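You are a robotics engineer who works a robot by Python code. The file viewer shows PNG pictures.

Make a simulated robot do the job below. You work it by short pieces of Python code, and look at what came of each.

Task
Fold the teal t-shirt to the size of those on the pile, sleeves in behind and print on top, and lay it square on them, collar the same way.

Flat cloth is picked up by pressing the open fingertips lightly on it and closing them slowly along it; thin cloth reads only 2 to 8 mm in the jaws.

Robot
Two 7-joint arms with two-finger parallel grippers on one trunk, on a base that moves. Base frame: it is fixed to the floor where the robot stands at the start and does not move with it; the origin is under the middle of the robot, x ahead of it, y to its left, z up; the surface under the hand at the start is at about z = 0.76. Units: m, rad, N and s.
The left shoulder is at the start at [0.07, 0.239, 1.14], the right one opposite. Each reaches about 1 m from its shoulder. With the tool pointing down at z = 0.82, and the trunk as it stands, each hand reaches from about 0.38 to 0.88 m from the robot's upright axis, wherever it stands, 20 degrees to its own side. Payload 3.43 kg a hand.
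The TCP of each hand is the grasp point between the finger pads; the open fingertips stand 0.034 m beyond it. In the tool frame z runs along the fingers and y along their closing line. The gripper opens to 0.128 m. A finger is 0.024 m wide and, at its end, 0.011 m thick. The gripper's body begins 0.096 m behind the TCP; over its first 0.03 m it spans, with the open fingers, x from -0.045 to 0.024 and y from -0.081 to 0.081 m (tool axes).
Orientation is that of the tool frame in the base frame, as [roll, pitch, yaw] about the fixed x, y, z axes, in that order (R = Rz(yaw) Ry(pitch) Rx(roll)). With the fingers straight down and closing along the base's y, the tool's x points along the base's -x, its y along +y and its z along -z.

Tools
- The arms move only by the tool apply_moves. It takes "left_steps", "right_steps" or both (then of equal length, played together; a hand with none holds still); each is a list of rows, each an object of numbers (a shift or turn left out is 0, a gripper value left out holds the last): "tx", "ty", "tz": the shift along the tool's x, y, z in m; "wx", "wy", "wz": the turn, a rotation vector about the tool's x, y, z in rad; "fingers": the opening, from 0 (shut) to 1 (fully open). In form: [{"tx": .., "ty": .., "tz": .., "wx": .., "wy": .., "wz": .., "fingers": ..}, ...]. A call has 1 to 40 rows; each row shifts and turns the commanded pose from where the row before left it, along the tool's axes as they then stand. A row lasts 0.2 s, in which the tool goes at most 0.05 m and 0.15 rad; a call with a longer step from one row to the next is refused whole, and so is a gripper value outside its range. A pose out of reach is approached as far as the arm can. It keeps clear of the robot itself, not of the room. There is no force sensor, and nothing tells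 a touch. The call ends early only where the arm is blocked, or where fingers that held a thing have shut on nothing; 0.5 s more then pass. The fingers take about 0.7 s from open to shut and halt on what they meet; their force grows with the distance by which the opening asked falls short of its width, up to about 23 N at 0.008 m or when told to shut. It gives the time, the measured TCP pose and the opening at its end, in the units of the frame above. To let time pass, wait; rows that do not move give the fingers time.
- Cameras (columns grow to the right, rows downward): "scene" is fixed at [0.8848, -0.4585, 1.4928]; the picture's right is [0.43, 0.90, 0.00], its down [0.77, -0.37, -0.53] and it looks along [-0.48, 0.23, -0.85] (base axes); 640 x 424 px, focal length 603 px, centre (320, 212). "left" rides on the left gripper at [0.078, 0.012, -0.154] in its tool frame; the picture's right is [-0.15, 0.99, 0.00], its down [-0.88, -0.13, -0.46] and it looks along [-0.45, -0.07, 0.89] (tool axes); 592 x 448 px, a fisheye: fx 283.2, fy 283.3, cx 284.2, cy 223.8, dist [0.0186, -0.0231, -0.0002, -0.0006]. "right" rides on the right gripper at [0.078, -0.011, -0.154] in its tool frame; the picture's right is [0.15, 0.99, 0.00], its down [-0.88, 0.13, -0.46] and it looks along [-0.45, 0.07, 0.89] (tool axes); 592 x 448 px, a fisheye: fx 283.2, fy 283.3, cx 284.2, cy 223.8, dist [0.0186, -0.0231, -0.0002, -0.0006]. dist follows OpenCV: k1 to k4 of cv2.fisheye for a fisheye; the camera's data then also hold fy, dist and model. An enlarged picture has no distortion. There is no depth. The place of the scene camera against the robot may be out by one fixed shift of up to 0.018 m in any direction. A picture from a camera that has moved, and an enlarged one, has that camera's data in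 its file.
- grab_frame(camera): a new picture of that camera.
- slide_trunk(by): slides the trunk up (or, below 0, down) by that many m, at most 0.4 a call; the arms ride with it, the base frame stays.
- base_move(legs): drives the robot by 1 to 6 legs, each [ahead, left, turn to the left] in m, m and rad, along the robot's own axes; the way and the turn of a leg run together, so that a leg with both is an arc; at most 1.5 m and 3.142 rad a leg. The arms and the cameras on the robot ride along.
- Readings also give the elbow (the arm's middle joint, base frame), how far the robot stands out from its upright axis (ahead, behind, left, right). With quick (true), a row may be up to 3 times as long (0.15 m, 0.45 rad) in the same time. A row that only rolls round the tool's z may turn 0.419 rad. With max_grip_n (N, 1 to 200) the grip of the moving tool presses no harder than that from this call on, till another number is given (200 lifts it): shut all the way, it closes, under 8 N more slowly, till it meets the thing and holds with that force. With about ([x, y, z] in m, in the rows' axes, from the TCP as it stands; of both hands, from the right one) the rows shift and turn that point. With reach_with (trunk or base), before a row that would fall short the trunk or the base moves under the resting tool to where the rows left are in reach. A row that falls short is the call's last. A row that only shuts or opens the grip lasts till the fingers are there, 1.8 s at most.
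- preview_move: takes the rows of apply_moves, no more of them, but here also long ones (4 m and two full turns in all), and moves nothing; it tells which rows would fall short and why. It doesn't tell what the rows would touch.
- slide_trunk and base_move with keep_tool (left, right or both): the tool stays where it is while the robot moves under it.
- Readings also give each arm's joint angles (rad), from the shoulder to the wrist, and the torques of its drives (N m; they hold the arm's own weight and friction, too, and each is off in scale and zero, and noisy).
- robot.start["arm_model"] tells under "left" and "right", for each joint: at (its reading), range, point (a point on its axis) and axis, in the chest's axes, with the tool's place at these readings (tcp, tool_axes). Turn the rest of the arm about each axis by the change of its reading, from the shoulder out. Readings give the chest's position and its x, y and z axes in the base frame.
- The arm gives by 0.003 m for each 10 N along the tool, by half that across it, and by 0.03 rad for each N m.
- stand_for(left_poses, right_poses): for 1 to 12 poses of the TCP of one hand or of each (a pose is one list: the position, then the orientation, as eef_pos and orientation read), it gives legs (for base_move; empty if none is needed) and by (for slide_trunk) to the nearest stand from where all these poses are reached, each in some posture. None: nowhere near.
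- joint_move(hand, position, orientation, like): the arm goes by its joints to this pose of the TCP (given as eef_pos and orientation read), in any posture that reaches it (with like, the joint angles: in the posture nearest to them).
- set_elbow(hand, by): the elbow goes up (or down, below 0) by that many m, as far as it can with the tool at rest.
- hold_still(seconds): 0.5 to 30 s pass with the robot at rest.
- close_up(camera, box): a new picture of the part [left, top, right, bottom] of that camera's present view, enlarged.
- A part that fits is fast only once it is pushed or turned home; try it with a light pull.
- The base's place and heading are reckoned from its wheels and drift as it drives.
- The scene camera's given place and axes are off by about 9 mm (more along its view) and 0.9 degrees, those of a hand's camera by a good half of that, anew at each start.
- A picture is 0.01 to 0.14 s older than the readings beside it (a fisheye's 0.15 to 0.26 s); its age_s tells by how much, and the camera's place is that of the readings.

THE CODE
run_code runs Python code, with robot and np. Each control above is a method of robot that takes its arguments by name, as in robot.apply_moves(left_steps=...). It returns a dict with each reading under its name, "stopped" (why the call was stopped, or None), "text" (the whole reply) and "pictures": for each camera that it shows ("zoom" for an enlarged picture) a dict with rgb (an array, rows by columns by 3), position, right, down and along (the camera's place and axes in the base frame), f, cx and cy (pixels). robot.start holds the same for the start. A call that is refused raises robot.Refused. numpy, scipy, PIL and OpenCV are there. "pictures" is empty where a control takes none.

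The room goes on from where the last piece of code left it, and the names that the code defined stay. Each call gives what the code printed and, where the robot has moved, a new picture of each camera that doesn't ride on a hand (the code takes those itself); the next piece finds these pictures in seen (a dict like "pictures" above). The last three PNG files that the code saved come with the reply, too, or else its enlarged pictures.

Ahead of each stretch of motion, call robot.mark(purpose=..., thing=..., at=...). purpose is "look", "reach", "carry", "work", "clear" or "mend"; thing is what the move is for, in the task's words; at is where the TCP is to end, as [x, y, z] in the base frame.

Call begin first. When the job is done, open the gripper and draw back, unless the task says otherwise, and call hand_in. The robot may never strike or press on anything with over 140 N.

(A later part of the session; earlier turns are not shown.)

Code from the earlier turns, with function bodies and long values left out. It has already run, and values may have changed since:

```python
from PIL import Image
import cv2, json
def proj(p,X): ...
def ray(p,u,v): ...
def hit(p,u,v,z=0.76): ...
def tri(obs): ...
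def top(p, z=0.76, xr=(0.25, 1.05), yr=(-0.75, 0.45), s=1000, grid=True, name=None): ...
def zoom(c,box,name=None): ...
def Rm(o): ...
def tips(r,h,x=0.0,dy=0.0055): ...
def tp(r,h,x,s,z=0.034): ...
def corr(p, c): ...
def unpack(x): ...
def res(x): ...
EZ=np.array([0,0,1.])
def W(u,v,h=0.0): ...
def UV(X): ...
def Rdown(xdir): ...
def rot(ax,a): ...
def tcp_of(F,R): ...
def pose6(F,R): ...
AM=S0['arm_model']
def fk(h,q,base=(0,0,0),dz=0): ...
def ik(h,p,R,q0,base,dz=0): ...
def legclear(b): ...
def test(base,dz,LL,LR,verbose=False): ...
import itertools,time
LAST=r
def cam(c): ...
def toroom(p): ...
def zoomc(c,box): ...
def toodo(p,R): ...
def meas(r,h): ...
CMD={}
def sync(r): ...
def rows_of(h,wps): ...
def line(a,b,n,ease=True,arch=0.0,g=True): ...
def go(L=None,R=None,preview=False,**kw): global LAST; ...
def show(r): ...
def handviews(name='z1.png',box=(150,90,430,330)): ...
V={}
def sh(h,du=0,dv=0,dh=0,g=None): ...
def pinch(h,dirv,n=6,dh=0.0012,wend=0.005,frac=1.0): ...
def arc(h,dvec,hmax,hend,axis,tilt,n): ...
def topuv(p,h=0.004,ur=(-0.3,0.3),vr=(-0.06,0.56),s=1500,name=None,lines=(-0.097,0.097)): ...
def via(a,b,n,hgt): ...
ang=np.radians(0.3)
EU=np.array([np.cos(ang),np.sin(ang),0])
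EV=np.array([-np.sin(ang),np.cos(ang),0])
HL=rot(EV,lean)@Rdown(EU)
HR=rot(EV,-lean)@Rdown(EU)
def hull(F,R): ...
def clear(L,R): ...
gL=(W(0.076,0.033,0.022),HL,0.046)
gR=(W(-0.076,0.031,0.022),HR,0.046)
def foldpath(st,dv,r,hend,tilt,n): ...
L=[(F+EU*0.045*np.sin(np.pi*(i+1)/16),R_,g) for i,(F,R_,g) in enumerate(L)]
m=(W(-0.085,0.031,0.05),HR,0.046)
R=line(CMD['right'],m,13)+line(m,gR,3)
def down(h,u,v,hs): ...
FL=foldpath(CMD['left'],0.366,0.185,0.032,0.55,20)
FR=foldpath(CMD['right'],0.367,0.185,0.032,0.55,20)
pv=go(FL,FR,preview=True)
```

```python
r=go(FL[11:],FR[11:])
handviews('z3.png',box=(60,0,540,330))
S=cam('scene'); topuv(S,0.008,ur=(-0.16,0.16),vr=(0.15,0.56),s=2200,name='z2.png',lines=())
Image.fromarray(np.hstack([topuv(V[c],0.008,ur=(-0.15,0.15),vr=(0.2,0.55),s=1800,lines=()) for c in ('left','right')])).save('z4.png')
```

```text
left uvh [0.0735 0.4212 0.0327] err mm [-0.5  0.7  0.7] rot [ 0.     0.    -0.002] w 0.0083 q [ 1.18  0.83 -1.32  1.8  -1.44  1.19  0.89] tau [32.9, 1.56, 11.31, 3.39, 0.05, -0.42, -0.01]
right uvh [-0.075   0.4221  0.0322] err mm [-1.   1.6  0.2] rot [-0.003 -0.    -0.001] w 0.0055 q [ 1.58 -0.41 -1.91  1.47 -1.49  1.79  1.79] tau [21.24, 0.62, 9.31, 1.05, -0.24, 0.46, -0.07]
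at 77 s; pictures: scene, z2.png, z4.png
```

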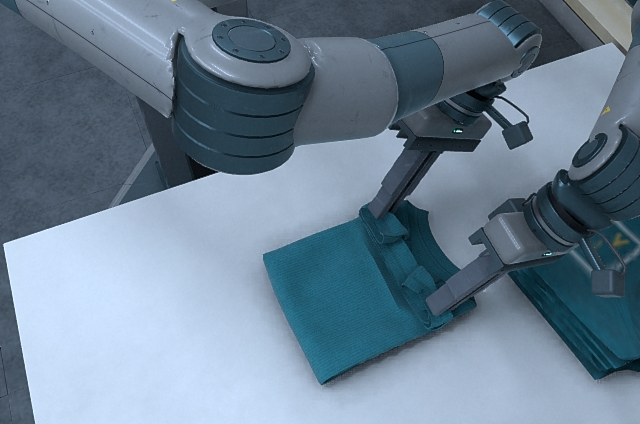

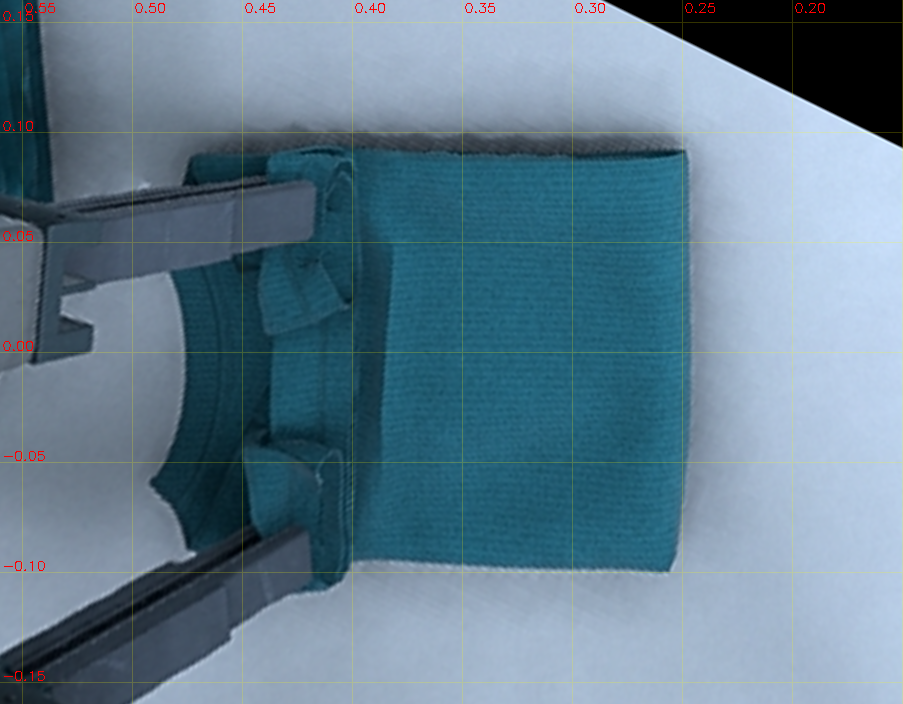

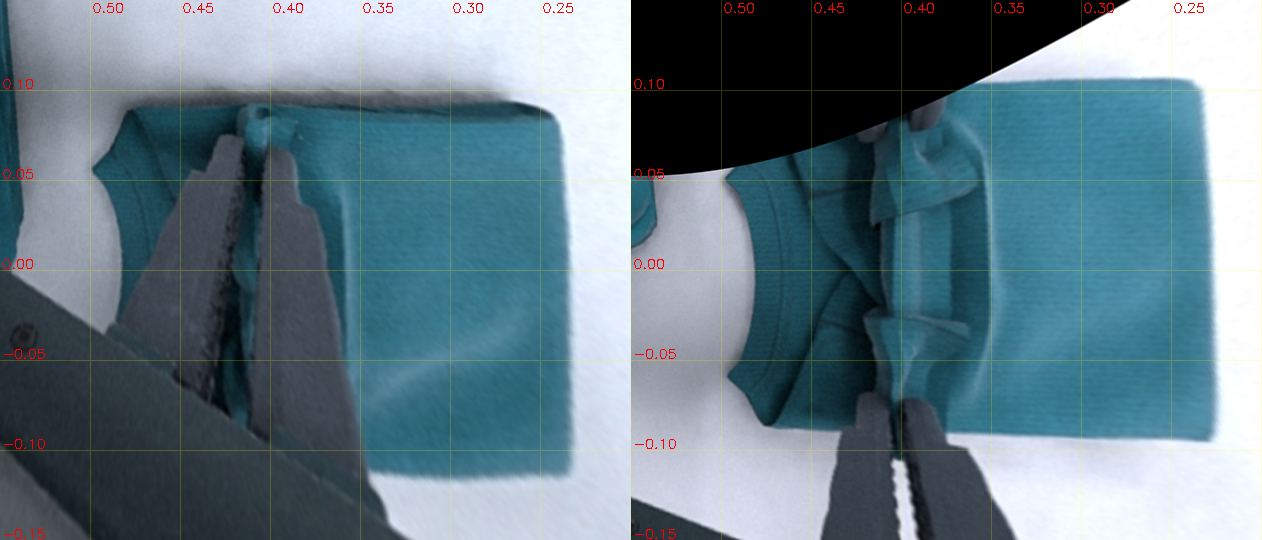

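```python
robot.mark(purpose='clear',thing='teal t-shirt, let go of the hem',at=list(map(float,tcp_of(W(0.074,0.447,0.032),HL))))
a2=(W(0.074,0.446,0.032),rot(EU,-0.15)@HL,0.04); b2=(W(-0.074,0.447,0.032),rot(EU,-0.15)@HR,0.04)
r=go(line(CMD['left'],a2,5),line(CMD['right'],b2,5))
handviews(box=(100,0,500,330))
za=zoomc('scene',[270,190,510,349]); Image.fromarray(cv2.resize(za['rgb'],None,fx=1.6,fy=1.6)).save('z2.png')
```

```text
left uvh [0.0732 0.4467 0.0331] err mm [-0.8  0.7  1.1] rot [-0.005  0.003 -0.001] w 0.0398 q [ 1.34  0.71 -1.45  1.82 -1.61  1.48  1.14] tau [35.73, -1.19, 11.57, 3.08, -0.07, -0.15, -0.05]
right uvh [-0.0754  0.4478  0.0319] err mm [-1.4  0.8 -0.1] rot [-0.005  0.002  0.002] w 0.0396 q [ 1.57 -0.21 -1.79  1.73 -1.65  1.52  1.89] tau [21.61, 0.49, 10.18, 0.92, -0.29, 0.13, -0.12]
at 79 s; pictures: scene, z1.png, z2.png
```

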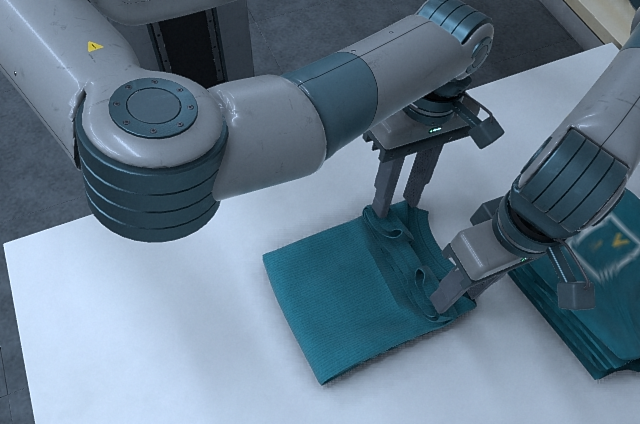

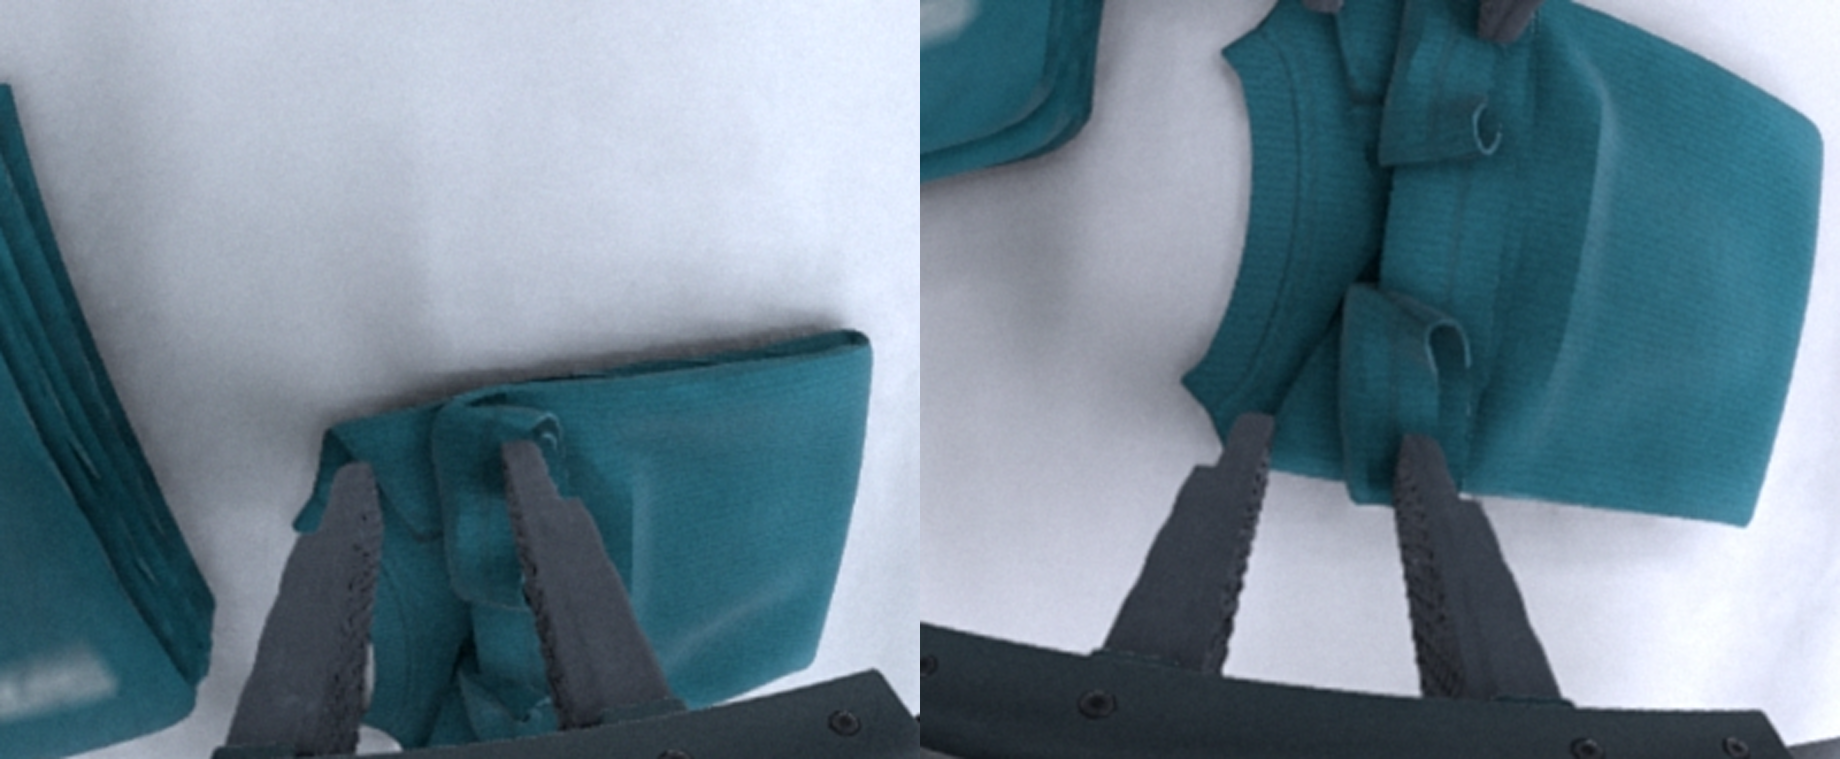

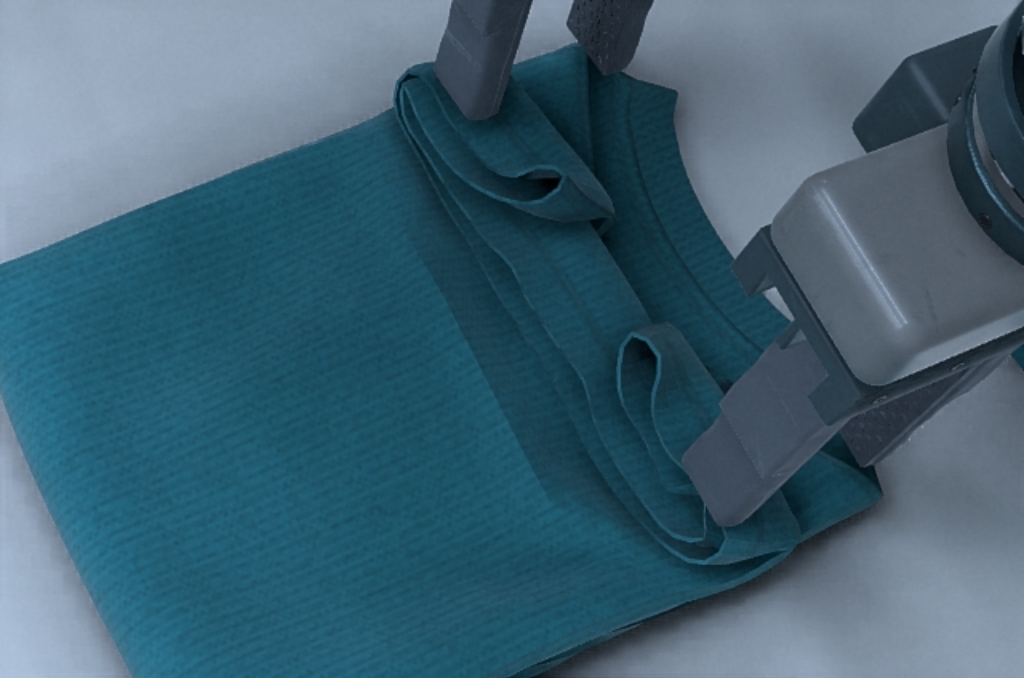

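```python
a1=(W(0.074,0.488,0.027),HL,0.022); b1=(W(-0.074,0.489,0.027),HR,0.022)
a2=(W(0.074,0.488,0.085),HL,0.022); b2=(W(-0.074,0.489,0.085),HR,0.022)
r=go(line(CMD['left'],a1,6,ease=False)+line(a1,a2,3,g=False),line(CMD['right'],b1,6,ease=False)+line(b1,b2,3,g=False))
handviews(box=(100,0,560,330))
za=zoomc('scene',[250,190,510,400]); Image.fromarray(cv2.resize(za['rgb'],None,fx=1.6,fy=1.6)).save('z2.png')
S=cam('scene'); topuv(S,0.008,ur=(-0.16,0.16),vr=(0.15,0.56),s=2200,name='z3.png',lines=());
```

```text
left uvh [0.0735 0.4892 0.0857] err mm [-0.5  1.2  0.7] rot [-0.006  0.004 -0.003] w 0.0219 q [ 1.47  0.72 -1.48  1.84 -1.56  1.64  1.17] tau [35.62, -1.63, 11.37, 2.51, -0.03, 0.0, -0.07]
right uvh [-0.0748  0.4902  0.0843] err mm [-0.8  1.2 -0.7] rot [-0.007 -0.001  0.001] w 0.0214 q [ 1.61 -0.2  -1.68  1.74 -1.64  1.48  1.9 ] tau [22.68, 1.04, 10.6, 0.82, -0.37, 0.07, -0.14]
at 81 s; pictures: scene, z2.png, z3.png
```

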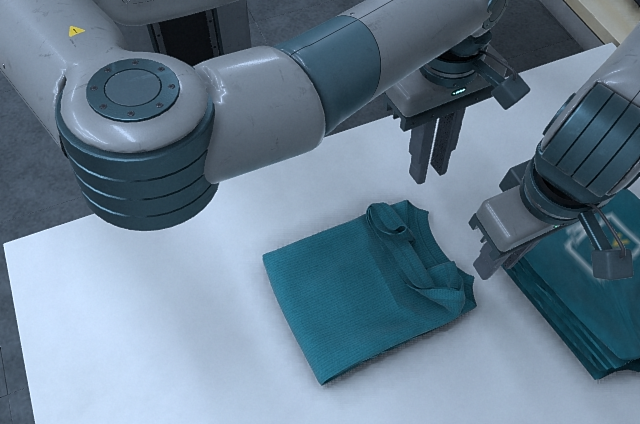

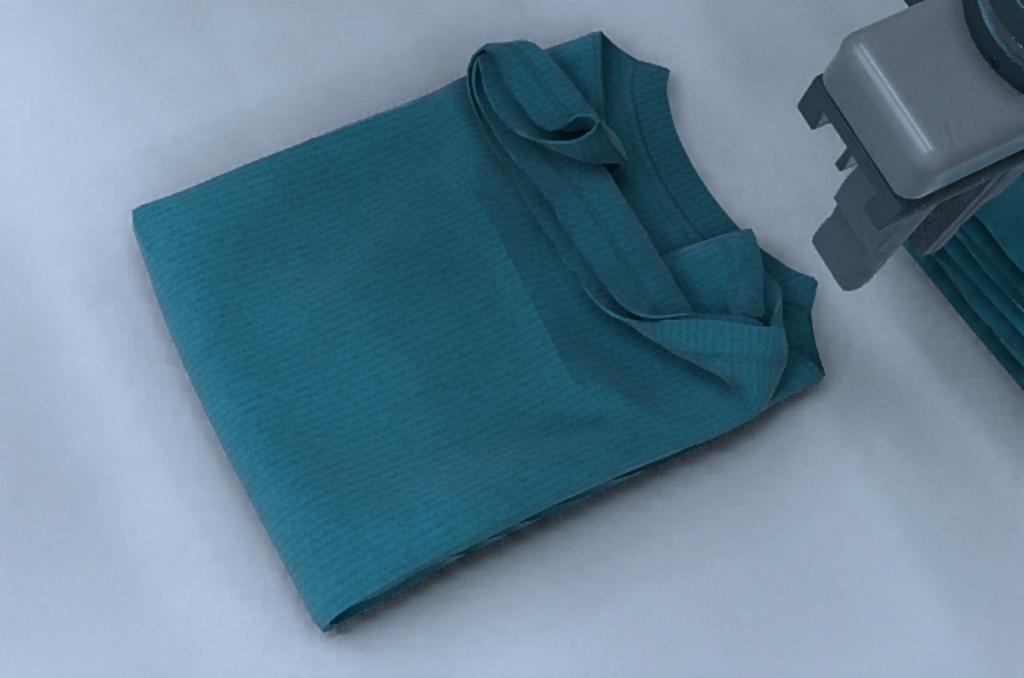

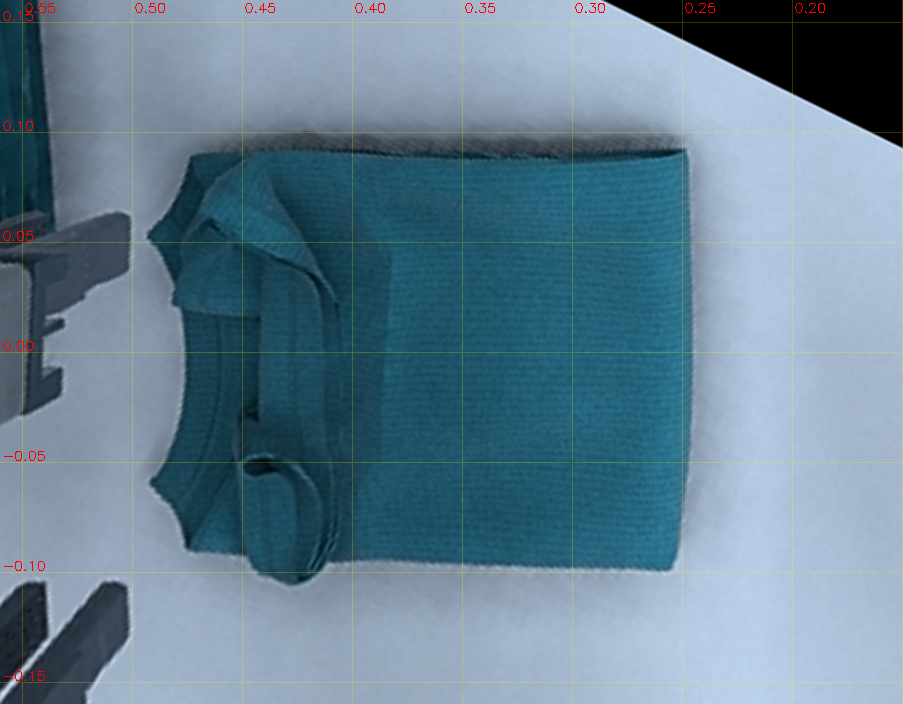

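```python
uv=proj(V['right'],W(-0.03,0.42,0.02)); print(uv)
zc=zoomc('right',[int(uv[0]-95),int(uv[1]-95),int(uv[0]+95),int(uv[1]+95)])
Image.fromarray(cv2.resize(zc['rgb'],None,fx=1.5,fy=1.5)).save('z1.png')
ims=[]
for h in (0.014,0.022,0.030,0.038):
    ims.append(np.vstack([topuv(p,h,ur=(-0.115,0.06),vr=(0.36,0.50),s=2500,lines=()) for p in (za,zc)]))
Image.fromarray(np.clip(np.hstack(ims)*1.4,0,255).astype(np.uint8)).save('z2.png')
```

```text
[359.35801616 145.44660523]
at 81 s; pictures: z1.png, z2.png
```

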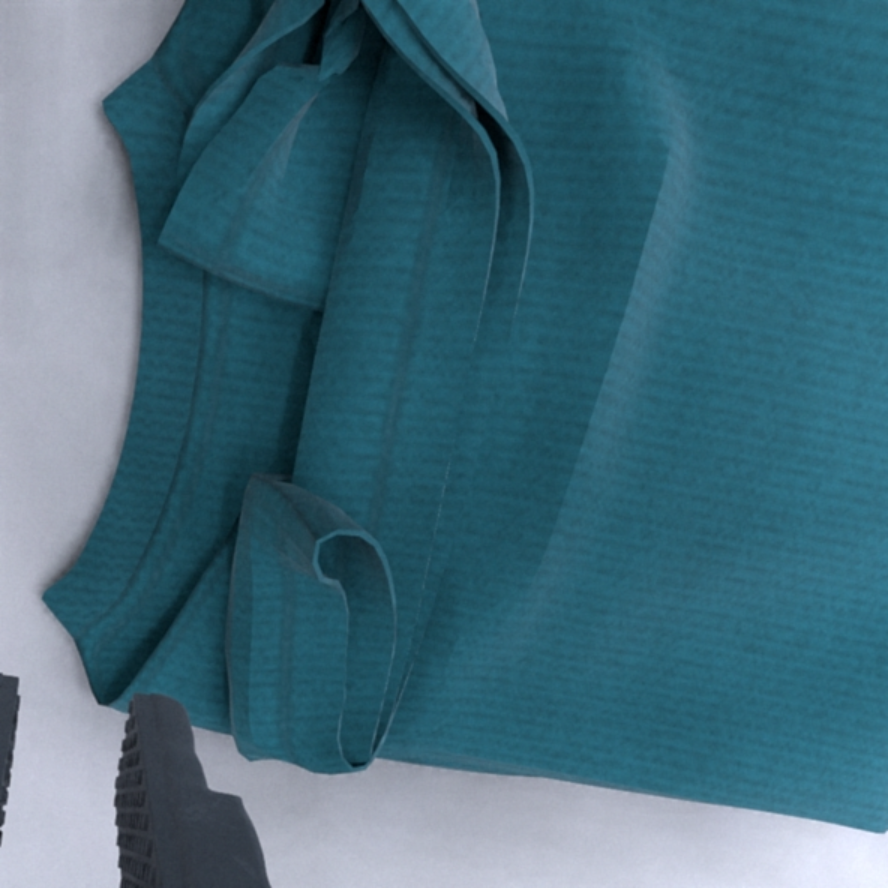

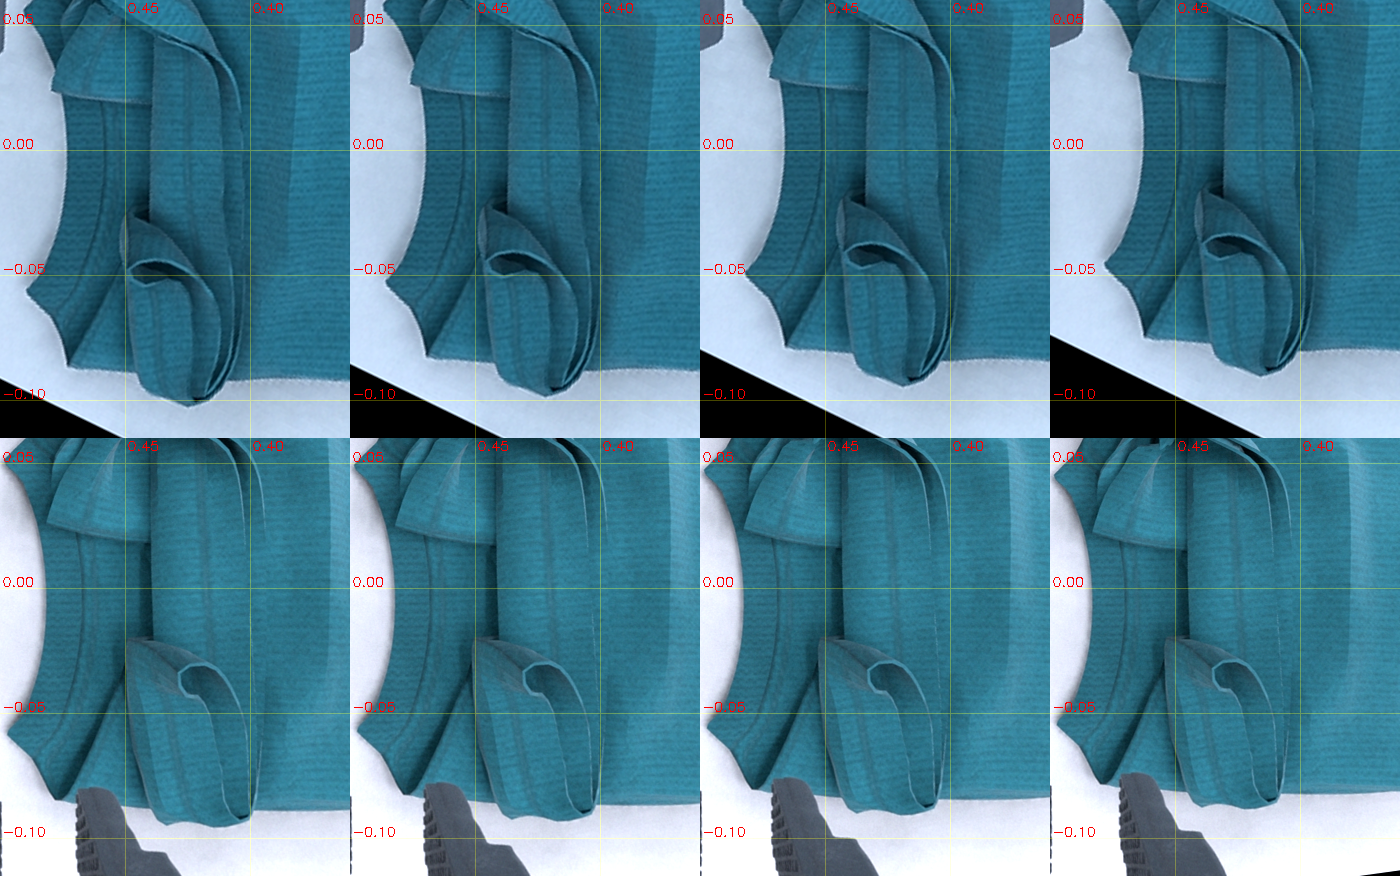

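```python
KL=rot(EV,0.18)@Rdown(EU); KR=rot(EV,-0.18)@Rdown(EU)
a0=(W(0.064,0.412,0.045),KL,0.0); b0=(W(-0.063,0.382,0.05),KR,0.0)
L=line(CMD['left'],a0,5,arch=0.01)+[(W(0.064,v,h),KL,None) for v,h in ((0.414,0.027),(0.428,0.023),(0.444,0.021),(0.457,0.018),(0.462,0.0105))]
R=line(CMD['right'],b0,6,arch=0.012)+[(W(-0.063,v,h),KR,None) for v,h in ((0.382,0.04),(0.382,0.032),(0.383,0.025),(0.384,0.0215))]
R2=[(W(-0.063,v,h),KR,None) for v,h in ((0.395,0.0205),(0.41,0.020),(0.425,0.0195),(0.44,0.019),(0.455,0.0185),(0.47,0.018),(0.482,0.018))]
L2=[L[-1]]*len(R2)
print(np.array(clear(L+L2,R+R2)))
pv=go(L+L2,R+R2,preview=True)
robot.mark(purpose='work',thing='teal t-shirt, smooth the hem flat',at=list(map(float,tcp_of(*R2[-1][:2]))))
if 'every row' in pv['text']:
    r=go(L+L2,R+R2)
    handviews(box=(100,0,560,330))
    za=zoomc('scene',[250,190,510,400]); Image.fromarray(cv2.resize(za['rgb'],None,fx=1.6,fy=1.6)).save('z2.png')
```

```text
[0.024 0.028 0.033 0.038 0.042 0.047 0.051 0.056 0.061 0.064 0.058 0.051
 0.046 0.042 0.04  0.04  0.041]
every row is in reach
left uvh [0.0633 0.4621 0.0119] err mm [-0.7  0.1  1.4] rot [-0.002  0.003 -0.003] w 0.0 q [ 1.36  0.64 -1.53  1.74 -1.59  1.59  1.15] tau [35.26, -1.0, 10.65, 3.43, -0.11, -0.06, 0.04]
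right uvh [-0.0648  0.4829  0.0177] err mm [-1.8  0.9 -0.3] rot [-0.006 -0.     0.004] w 0.0 q [ 1.52 -0.2  -1.79  1.77 -1.83  1.44  1.96] tau [21.29, -0.02, 9.85, 2.09, -0.68, -0.05, -0.07]
at 85 s; pictures: scene, z2.png
```

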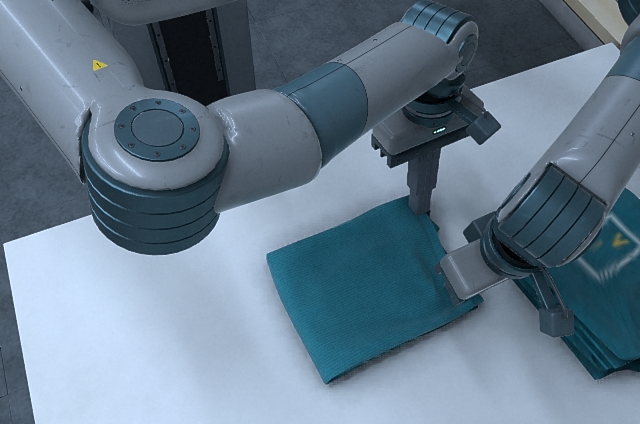

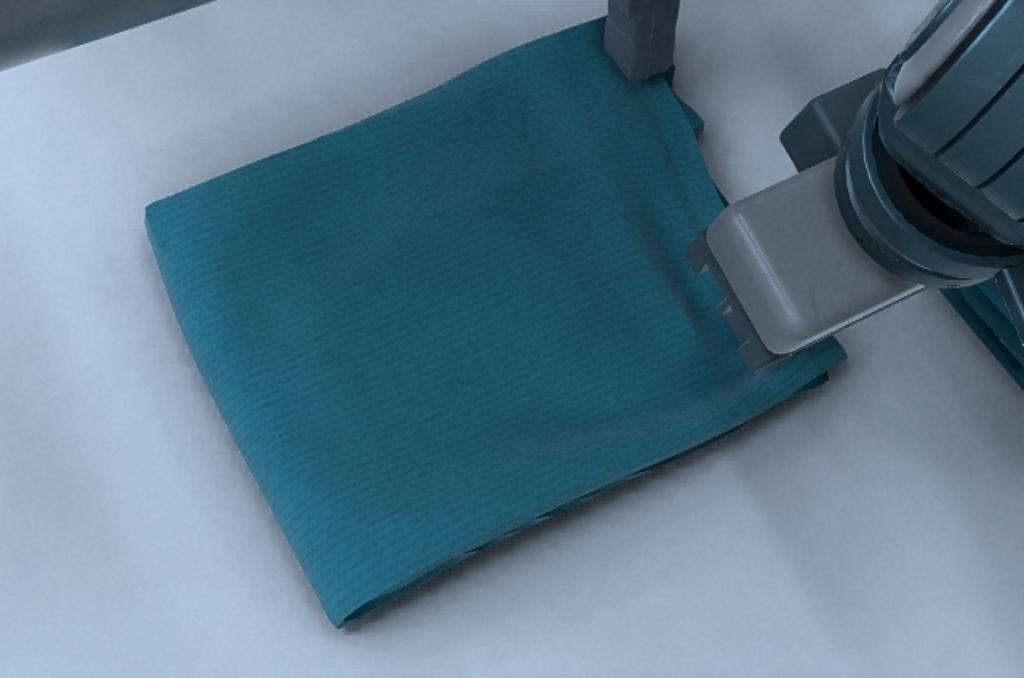

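```python
pa=np.radians(6.7); PD=np.array([np.cos(pa),np.sin(pa),0]); PL=np.array([-np.sin(pa),np.cos(pa),0]); PO=np.array([0.624,0.021,0.814])
def PW(d,l,h): return PO+d*PD+l*PL+h*EZ
def pair(c,yaw,tilt,half=0.072,lean=0.09):
    x=np.array([np.cos(yaw),np.sin(yaw),0]); y=np.cross(EZ,x); T=rot(x,tilt)
    return (c+x*half,T@rot(y,lean)@Rdown(x),None),(c-x*half,T@rot(y,-lean)@Rdown(x),None)
yE=pa+np.pi/2
keys=[(W(0,0.265,0.012),ang,0),(W(0,0.33,0.15),ang,0),(W(0,0.40,0.31),ang,0),(np.array([0.73,-0.09,1.08]),yE/2,0),(PW(0.25,0,0.25),yE,0),(PW(0.12,0,0.15),yE,-0.3),(PW(0.015,0,0.03),yE,-0.6)]
print(pair(*keys[-1])[0][1][:,2])
def test2(base,dz,verbose=False):
    worst=0; mg=9
    for k,h in enumerate(('left','right')):
        q=np.array(LAST[h+'_joint angles']); lo,hi=np.array(AM[h]['range']).T
        for key in keys:
            F,R,_=pair(*key)[k]; q,e=ik(h,tcp_of(F,R),R,q,base,dz); worst=max(worst,e); mg=min(mg,(q-lo).min(),(hi-q).min(),q[3]-0.4)
            if verbose: print(h,np.round(q,2),round(e,3),np.round(fk(h,q,base,dz)[2],2))
    return round(worst,3),round(mg,2)
for bx,by,hd in itertools.product((0.12,0.18,0.23),(-0.2,-0.12,-0.05),(0,0.25)):
    b=np.array([bx,by,hd]); print(b,round(legclear(b),3),test2(b,0),test2(b,0.1))
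print(robot.stand_for(left_poses=[pose6(*pair(*k)[0][:2]) for k in keys],right_poses=[pose6(*pair(*k)[1][:2]) for k in keys])['text'])
```

```text
[ 0.56900288 -0.02365411 -0.82199526]
[ 0.12 -0.2   0.  ] 0.219 (np.float64(0.361), np.float64(-0.15)) (np.float64(0.25), np.float64(-0.12))
[ 0.12 -0.2   0.25] 0.208 (np.float64(0.125), np.float64(-0.16)) (np.float64(0.189), np.float64(0.02))
[ 0.12 -0.12  0.  ] 0.255 (np.float64(0.133), np.float64(-0.23)) (np.float64(0.011), np.float64(-0.21))
[ 0.12 -0.12  0.25] 0.257 (np.float64(0.582), np.float64(0.02)) (np.float64(0.633), np.float64(0.02))
[ 0.12 -0.05  0.  ] 0.205 (np.float64(0.284), np.float64(0.01)) (np.float64(0.364), np.float64(0.02))
[ 0.12 -0.05  0.25] 0.197 (np.float64(1.006), np.float64(-0.01)) (np.float64(1.049), np.float64(0.02))
[ 0.18 -0.2   0.  ] 0.18 (np.float64(0.515), np.float64(-0.06)) (np.float64(0.207), np.float64(0.02))
[ 0.18 -0.2   0.25] 0.189 (np.float64(0.407), np.float64(0.02)) (np.float64(0.314), np.float64(0.02))
[ 0.18 -0.12  0.  ] 0.212 (np.float64(0.567), np.float64(0.02)) (np.float64(0.259), np.float64(0.02))
[ 0.18 -0.12  0.25] 0.227 (np.float64(0.534), np.float64(0.02)) (np.float64(0.504), np.float64(0.02))
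[ 0.18 -0.05  0.  ] 0.163 (np.float64(0.532), np.float64(0.02)) (np.float64(0.211), np.float64(0.02))
[ 0.18 -0.05  0.25] 0.166 (np.float64(0.873), np.float64(0.02)) (np.float64(0.891), np.float64(0.02))
[ 0.23 -0.2   0.  ] 0.158 (np.float64(0.838), np.float64(0.02)) (np.float64(0.538), np.float64(0.02))
[ 0.23 -0.2   0.25] 0.176 (np.float64(0.698), np.float64(0.02)) (np.float64(0.578), np.float64(0.02))
[ 0.23 -0.12  0.  ] 0.18 (np.float64(0.915), np.float64(0.02)) (np.float64(0.619), np.float64(0.02))
[ 0.23 -0.12  0.25] 0.201 (np.float64(0.853), np.float64(0.02)) (np.float64(0.808), np.float64(0.02))
[ 0.23 -0.05  0.  ] 0.127 (np.float64(0.901), np.float64(0.02)) (np.float64(0.499), np.float64(0.02))
[ 0.23 -0.05  0.25] 0.141 (np.float64(1.091), np.float64(0.02)) (np.float64(0.851), np.float64(0.02))
legs: None
by: None
at 85 s; pictures: scene
```

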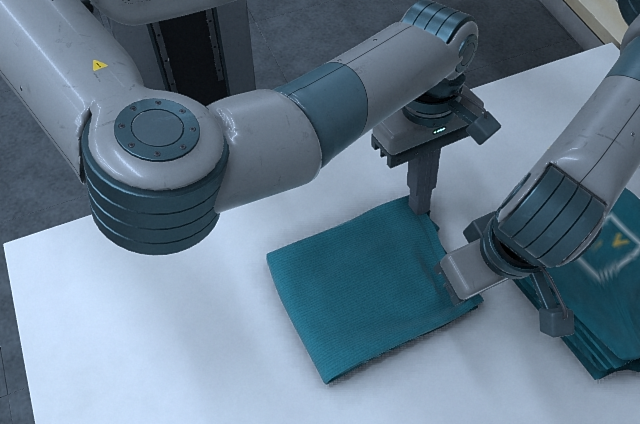

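```python
print(test2(np.array([0.12,-0.12,0]),0.1,True))
print(test2(np.array([0.15,-0.05,0]),0.15,True))
print(test2(np.array([0.15,-0.15,0]),0.2,True))
print(LAST['text'])
```

```text
left [ 1.24 -0.36 -1.64  0.73 -1.74  1.42  1.12] 0.0 [ 0.55 -0.06  1.11]
left [ 1.43 -0.12 -1.54  1.19 -1.63  1.59  1.31] 0.0 [0.6  0.04 1.18]
left [ 1.63  0.03 -1.4   1.36 -1.45  1.78  1.36] 0.0 [0.61 0.1  1.27]
left [ 1.64  0.37 -1.39  1.39 -1.45  1.76  1.89] 0.0 [0.6  0.25 1.28]
left [ 1.63  0.53 -1.42  1.14 -1.53  1.7   2.31] 0.0 [0.57 0.31 1.27]
left [ 1.41  0.84 -1.41  2.03 -1.91  1.49  2.85] 0.0 [0.49 0.42 1.19]
left [ 0.7   0.85 -1.17  2.43 -2.74  1.62  2.98] 0.0 [0.39 0.42 1.02]
right [ 1.47  0.8  -2.12  2.25 -2.15  1.15  1.6 ] 0.0 [ 0.5  -0.65  1.19]
right [ 1.71  0.68 -1.97  2.37 -1.81  1.29  1.71] 0.0 [ 0.54 -0.6   1.28]
right [ 1.97  0.53 -1.72  2.29 -1.35  1.4   1.71] 0.0 [ 0.54 -0.55  1.39]
right [ 1.85  0.39 -1.65  1.81 -1.36  1.46  0.57] 0.0 [ 0.58 -0.49  1.35]
right [ 1.71 -0.33 -1.64  0.19 -1.35  1.64 -1.15] 0.011 [ 0.58 -0.19  1.29]
right [ 1.55  0.18 -1.6   1.66 -1.87  1.39 -0.19] 0.0 [ 0.61 -0.4   1.23]
right [ 1.27  0.2  -1.8   2.09 -2.57  1.55  0.26] 0.0 [ 0.59 -0.41  1.11]
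(np.float64(0.011), np.float64(-0.21))
left [ 1.1  -0.38 -1.57  0.8  -1.94  1.3   1.22] 0.342 [0.56 0.   1.11]
left [ 1.3  -0.29 -1.48  1.02 -1.79  1.6   1.31] 0.0 [0.6  0.04 1.19]
left [ 1.49 -0.12 -1.33  1.32 -1.62  1.81  1.44] 0.0 [0.64 0.11 1.27]
left [ 1.47  0.25 -1.25  1.46 -1.62  1.81  2.04] 0.0 [0.64 0.27 1.26]
left [ 1.44  0.47 -1.21  1.31 -1.71  1.76  2.5 ] 0.0 [0.61 0.36 1.25]
left [ 1.16  0.68 -1.25  2.09 -2.1   1.64  2.97] 0.0 [0.54 0.44 1.16]
left [ 0.61  0.66 -1.21  2.37 -2.84  1.71  2.98] 0.137 [0.43 0.43 1.  ]
right [ 1.4   0.96 -2.23  2.22 -2.3   1.03  1.52] 0.0 [ 0.48 -0.62  1.23]
right [ 1.66  0.87 -2.11  2.45 -2.    1.23  1.65] 0.0 [ 0.52 -0.6   1.3 ]
right [ 1.97  0.7  -1.87  2.47 -1.49  1.33  1.72] 0.0 [ 0.54 -0.54  1.42]
right [ 1.85  0.56 -1.78  2.01 -1.42  1.35  0.58] 0.0 [ 0.58 -0.49  1.39]
right [ 1.68  0.07 -1.68  0.95 -1.35  1.49 -0.81] 0.0 [ 0.64 -0.28  1.33]
right [ 1.51  0.35 -1.69  1.87 -1.95  1.32 -0.12] 0.0 [ 0.63 -0.4   1.26]
right [ 1.18  0.36 -1.88  2.21 -2.74  1.52  0.27] 0.0 [ 0.59 -0.41  1.12]
(np.float64(0.342), np.float64(0.02))
left [ 1.09 -0.3  -1.71  0.79 -1.83  1.3   1.15] 0.0 [ 0.57 -0.06  1.15]
left [ 1.29 -0.04 -1.62  1.31 -1.74  1.49  1.37] 0.0 [0.63 0.04 1.22]
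left [ 1.5   0.14 -1.48  1.58 -1.55  1.66  1.45] 0.0 [0.64 0.12 1.31]
left [ 1.5   0.49 -1.44  1.58 -1.55  1.64  1.94] 0.0 [0.61 0.26 1.32]
left [ 1.48  0.65 -1.43  1.32 -1.6   1.58  2.35] 0.0 [0.58 0.33 1.31]
left [ 1.21  0.92 -1.45  2.07 -2.1   1.36  2.85] 0.0 [0.48 0.41 1.24]
left [ 0.51  0.93 -1.19  2.3  -2.84  1.36  2.95] 0.155 [0.36 0.42 1.1 ]
right [ 1.28  0.66 -2.21  2.13 -2.37  1.08  1.77] 0.0 [ 0.55 -0.63  1.22]
right [ 1.51  0.56 -2.07  2.34 -2.09  1.26  1.89] 0.0 [ 0.59 -0.59  1.3 ]
right [ 1.78  0.41 -1.81  2.37 -1.63  1.35  1.95] 0.0 [ 0.61 -0.53  1.42]
right [ 1.72  0.33 -1.74  1.9  -1.53  1.34  0.72] 0.0 [ 0.63 -0.49  1.4 ]
right [ 1.58 -0.21 -1.64  0.61 -1.43  1.48 -0.88] 0.0 [ 0.63 -0.27  1.34]
right [ 1.4   0.11 -1.68  1.65 -2.04  1.33 -0.09] 0.0 [ 0.64 -0.4   1.27]
right [ 1.11  0.11 -1.91  1.93 -2.75  1.49  0.32] 0.0 [ 0.6  -0.41  1.14]
(np.float64(0.155), np.float64(0.02))
time: 84.9
left_eef_pos: [0.6947, -0.1482, 0.8045]
left_orientation: [3.14, 0.183, 0.002]
left_grip_width: 0.0
left_joint angles: [1.358, 0.639, -1.532, 1.74, -1.59, 1.587, 1.15]
left_joint torques: [35.26, -1.0, 10.65, 3.43, -0.11, -0.06, 0.04]
left_elbow: [0.567, 0.144, 1.065]
right_eef_pos: [0.5542, -0.128, 0.8103]
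right_orientation: [3.136, -0.18, 0.01]
right_grip_width: 0.0
right_joint angles: [1.524, -0.204, -1.792, 1.77, -1.831, 1.443, 1.957]
right_joint torques: [21.29, -0.02, 9.85, 2.09, -0.68, -0.05, -0.07]
right_elbow: [0.596, -0.448, 1.114]
left joints allow a turn about the tool's z of: [4.014, -1.745]
right joints allow a turn about the tool's z of: [1.222, -4.887]
trunk travel left (down, up): [-0.62, 0.32]
robot x, y, heading: [0.1182, -0.3035, -0.048]
stands out: [0.7, 0.3, 0.54, 0.31]
chest position: [0.1245, -0.3011, 1.1402]
chest axes: [[0.9988, -0.0485, -0.0041], [0.0485, 0.9988, -0.0018], [0.0042, 0.0016, 1.0]]
at 85 s; pictures: none, as the robot has not moved
```

```python
keys_all=keys
keys=[(PW(0.255,0,0.25),yE,0),(PW(0.12,0,0.15),yE,-0.3),(PW(0.015,0,0.03),yE,-0.55)]
def test3(base,dz,verbose=False):
    worst=0; mg=9
    for k,h in enumerate(('left','right')):
        q=np.array([1.6,0.5,-1.5,1.3,-1.5,1.6,2.0]) if k==0 else np.array([1.8,0.2,-1.75,1.2,-1.4,1.5,-0.5]); lo,hi=np.array(AM[h]['range']).T
        for key in keys:
            F,R,_=pair(*key)[k]; q,e=ik(h,tcp_of(F,R),R,q,base,dz); worst=max(worst,e); mg=min(mg,(q-lo).min(),(hi-q).min(),q[3]-0.4)
            if verbose: print(h,np.round(q,2),round(e,3),np.round(fk(h,q,base,dz)[2],2))
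    return round(float(worst),3),round(float(mg),2)
out=[]
for bx,by,hd,dz in itertools.product((0.08,0.12,0.16),(-0.25,-0.18,-0.1),(0.1,0.3,0.5),(0,0.08)):
    b=np.array([bx,by,hd]); w,m=test3(b,dz); out.append((w,-m,bx,by,hd,dz))
for o in sorted(out)[:12]: print(o)
o=sorted(out)[0]; test3(np.array(o[2:5]),o[5],True)
```

```text
(0.0, -0.18, 0.16, -0.25, 0.3, 0.08)
(0.0, -0.14, 0.16, -0.25, 0.3, 0)
(0.0, -0.02, 0.12, -0.1, 0.1, 0)
(0.0, -0.02, 0.12, -0.1, 0.1, 0.08)
(0.0, -0.02, 0.16, -0.18, 0.1, 0.08)
(0.0, -0.02, 0.16, -0.18, 0.3, 0)
(0.0, -0.02, 0.16, -0.18, 0.3, 0.08)
(0.0, -0.02, 0.16, -0.1, 0.1, 0.08)
(0.0, -0.02, 0.16, -0.1, 0.3, 0.08)
(0.0, -0.01, 0.12, -0.1, 0.3, 0.08)
(0.001, 0.1, 0.12, -0.18, 0.3, 0.08)
(0.021, -0.02, 0.16, -0.1, 0.3, 0)
left [ 1.7   0.23 -1.49  0.74 -1.48  1.71  1.92] 0.0 [0.53 0.19 1.28]
left [ 1.48  0.72 -1.44  1.86 -1.81  1.41  2.51] 0.0 [0.4  0.35 1.19]
left [ 1.12  0.92 -1.5   2.3  -2.46  1.26  2.83] 0.0 [0.3  0.38 1.1 ]
right [ 1.77  0.04 -1.68  0.78 -1.3   1.57 -0.65] 0.0 [ 0.69 -0.32  1.3 ]
right [ 1.68  0.25 -1.71  1.75 -1.8   1.39  0.14] 0.0 [ 0.72 -0.4   1.26]
right [ 1.45  0.12 -1.89  2.08 -2.34  1.59  0.65] 0.0 [ 0.71 -0.35  1.16]
at 85 s; pictures: none, as the robot has not moved
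```

```python
T=rot(EU,0.18)
gL=(W(0.070,0.266,0.036),T@HL,0.044); gR=(W(-0.074,0.270,0.036),T@HR,0.044)
a0=sh('left',dh=0.016); b0=sh('right',dh=0.014,dv=0.003)
L=[a0]+via(a0,gL,11,0.035); R=[b0]+via(b0,gR,11,0.035)
print(np.array(clear(L,R)))
pv=go(L,R,preview=True)
robot.mark(purpose='reach',thing='folded teal t-shirt, its fold end',at=list(map(float,tcp_of(*gL[:2]))))
if 'every row' in pv['text']:
    r=go(L,R)
    handviews(box=(60,0,500,330))
    S=cam('scene'); topuv(S,0.008,ur=(-0.16,0.16),vr=(0.15,0.56),s=2200,name='z2.png',lines=())
    Image.fromarray(np.hstack([topuv(V[c],0.010,ur=(-0.13,0.13),vr=(0.2,0.53),s=2000,lines=()) for c in ('left','right')])).save('z3.png')
```

```text
[0.041 0.04  0.038 0.035 0.033 0.03  0.027 0.025 0.022 0.02  0.019 0.017]
every row is in reach
left uvh [0.0692 0.2667 0.037 ] err mm [-0.8  0.7  1. ] rot [0.006 0.003 0.004] w 0.0451 q [ 1.44  0.13 -1.6   1.48 -1.63  1.71  1.42] tau [39.31, -2.49, 11.13, 2.82, -0.3, -0.01, -0.05]
right uvh [-0.0749  0.2709  0.0357] err mm [-0.9  0.9 -0.3] rot [-0.004 -0.003 -0.001] w 0.0444 q [ 1.51  0.44 -1.76  2.28 -1.89  1.3   1.84] tau [21.76, 0.47, 9.33, 2.83, -0.52, -0.21, -0.07]
at 89 s; pictures: scene, z2.png, z3.png
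```

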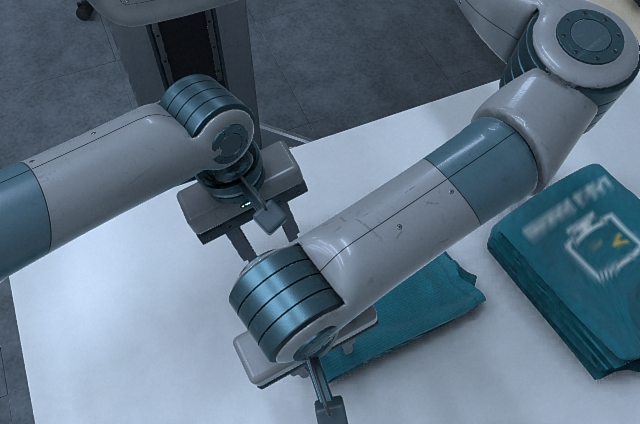

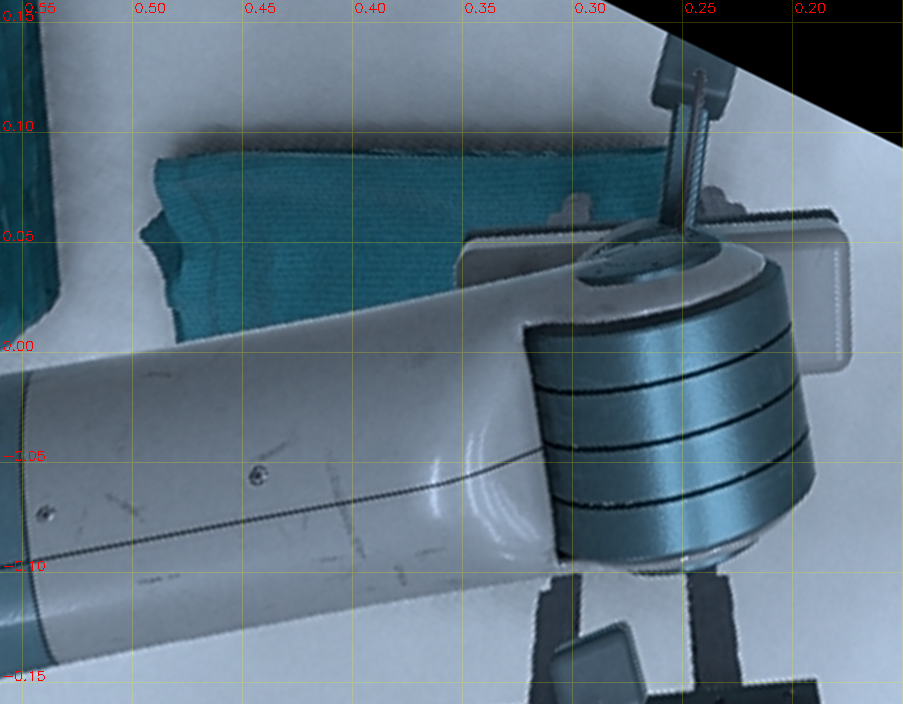

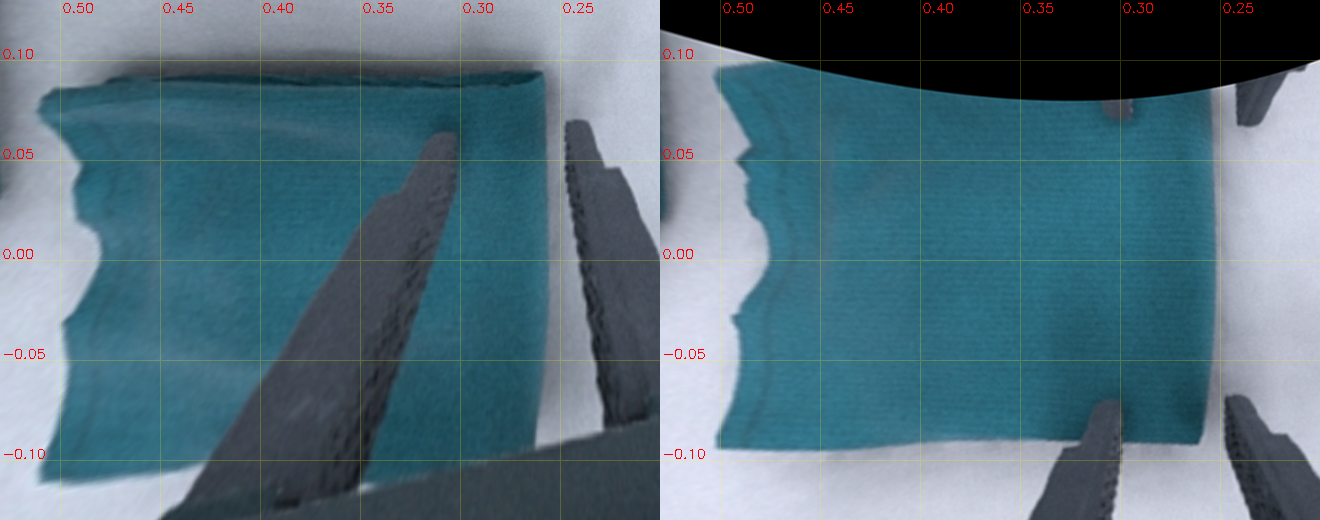

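```python
def at_inner(I,w,t,R0): return I-(w/2)*(np.cos(t)*EV+np.sin(t)*EZ),rot(EU,t)@R0
IL=W(0.071,0.287,0.0105); IR=W(-0.071,0.290,0.0105)
def dn(I,R0):
    F,R_=at_inner(I,0.044,0.15,R0); return [(F+EZ*x,R_,None) for x in (0.018,0.007,0.0)]
L=dn(IL,HL); R=dn(IR,HR); print(np.array(clear(L,R)))
r=go(L,R)
def cl(I,R0):
    out=[]
    for i in range(1,10):
        s=min(i/5,1); w=0.044-(0.044-0.015)*s; t=0.15+0.2*s**1.5
        F,R_=at_inner(I+EZ*0.0008,w,t,R0); out.append((F,R_,max(0.044-0.0058*(i-1),0) if i<8 else 0.0))
    return out
handviews(box=(120,60,460,330))
```

```text
[0.015 0.015 0.015]
left uvh [0.0702 0.2655 0.0088] err mm [-0.8  0.2  1.6] rot [ 0.005 -0.002  0.005] w 0.0451 q [ 1.4   0.14 -1.61  1.47 -1.67  1.66  1.41] tau [37.54, -3.55, 10.25, 3.15, -0.43, -0.14, -0.09]
right uvh [-0.073   0.2693  0.0082] err mm [-2.   1.1  1. ] rot [ 0.     0.002 -0.001] w 0.0444 q [ 1.47  0.42 -1.79  2.25 -1.94  1.31  1.83] tau [21.4, 0.77, 8.63, 2.42, -0.64, -0.21, -0.14]
at 90 s; pictures: scene, z1.png
```

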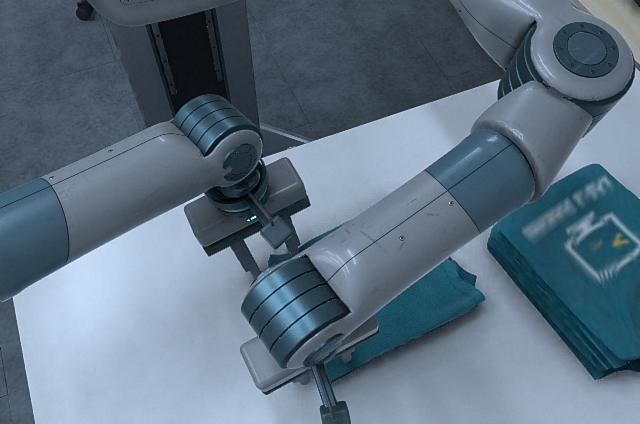

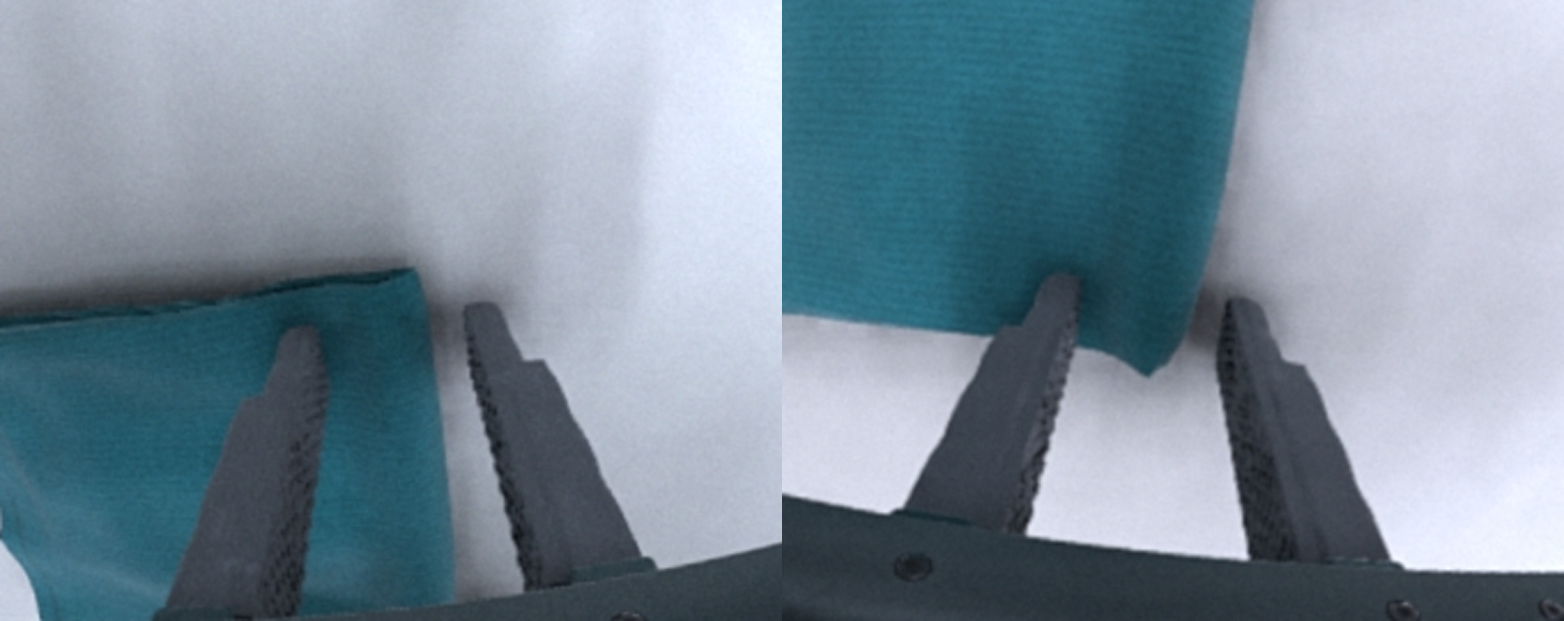

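```python
robot.mark(purpose='work',thing='folded teal t-shirt, pinch its fold',at=list(map(float,tcp_of(W(0.071,0.28,0.008),HL))))
r=go(cl(IL-EZ*0.0012,HL),cl(IR-EZ*0.0012,HR))
handviews(box=(120,60,460,330))
za=zoomc('scene',[250,220,510,400]); Image.fromarray(cv2.resize(za['rgb'],None,fx=1.6,fy=1.6)).save('z2.png')
```

```text
left uvh [0.0705 0.2805 0.0099] err mm [-0.5  0.6  2.3] rot [0.008 0.003 0.005] w 0.0092 q [ 1.45  0.04 -1.72  1.36 -1.63  1.76  1.41] tau [36.74, -2.54, 9.9, 2.3, -0.67, -0.2, -0.02]
right uvh [-0.0726  0.2841  0.0092] err mm [-1.6  1.1  1.7] rot [ 0.003 -0.001 -0.   ] w 0.009 q [ 1.4   0.53 -1.76  2.28 -2.02  1.13  1.78] tau [19.12, 1.35, 7.36, 3.08, -0.13, 0.07, -0.12]
at 94 s; pictures: scene, z1.png, z2.png
```

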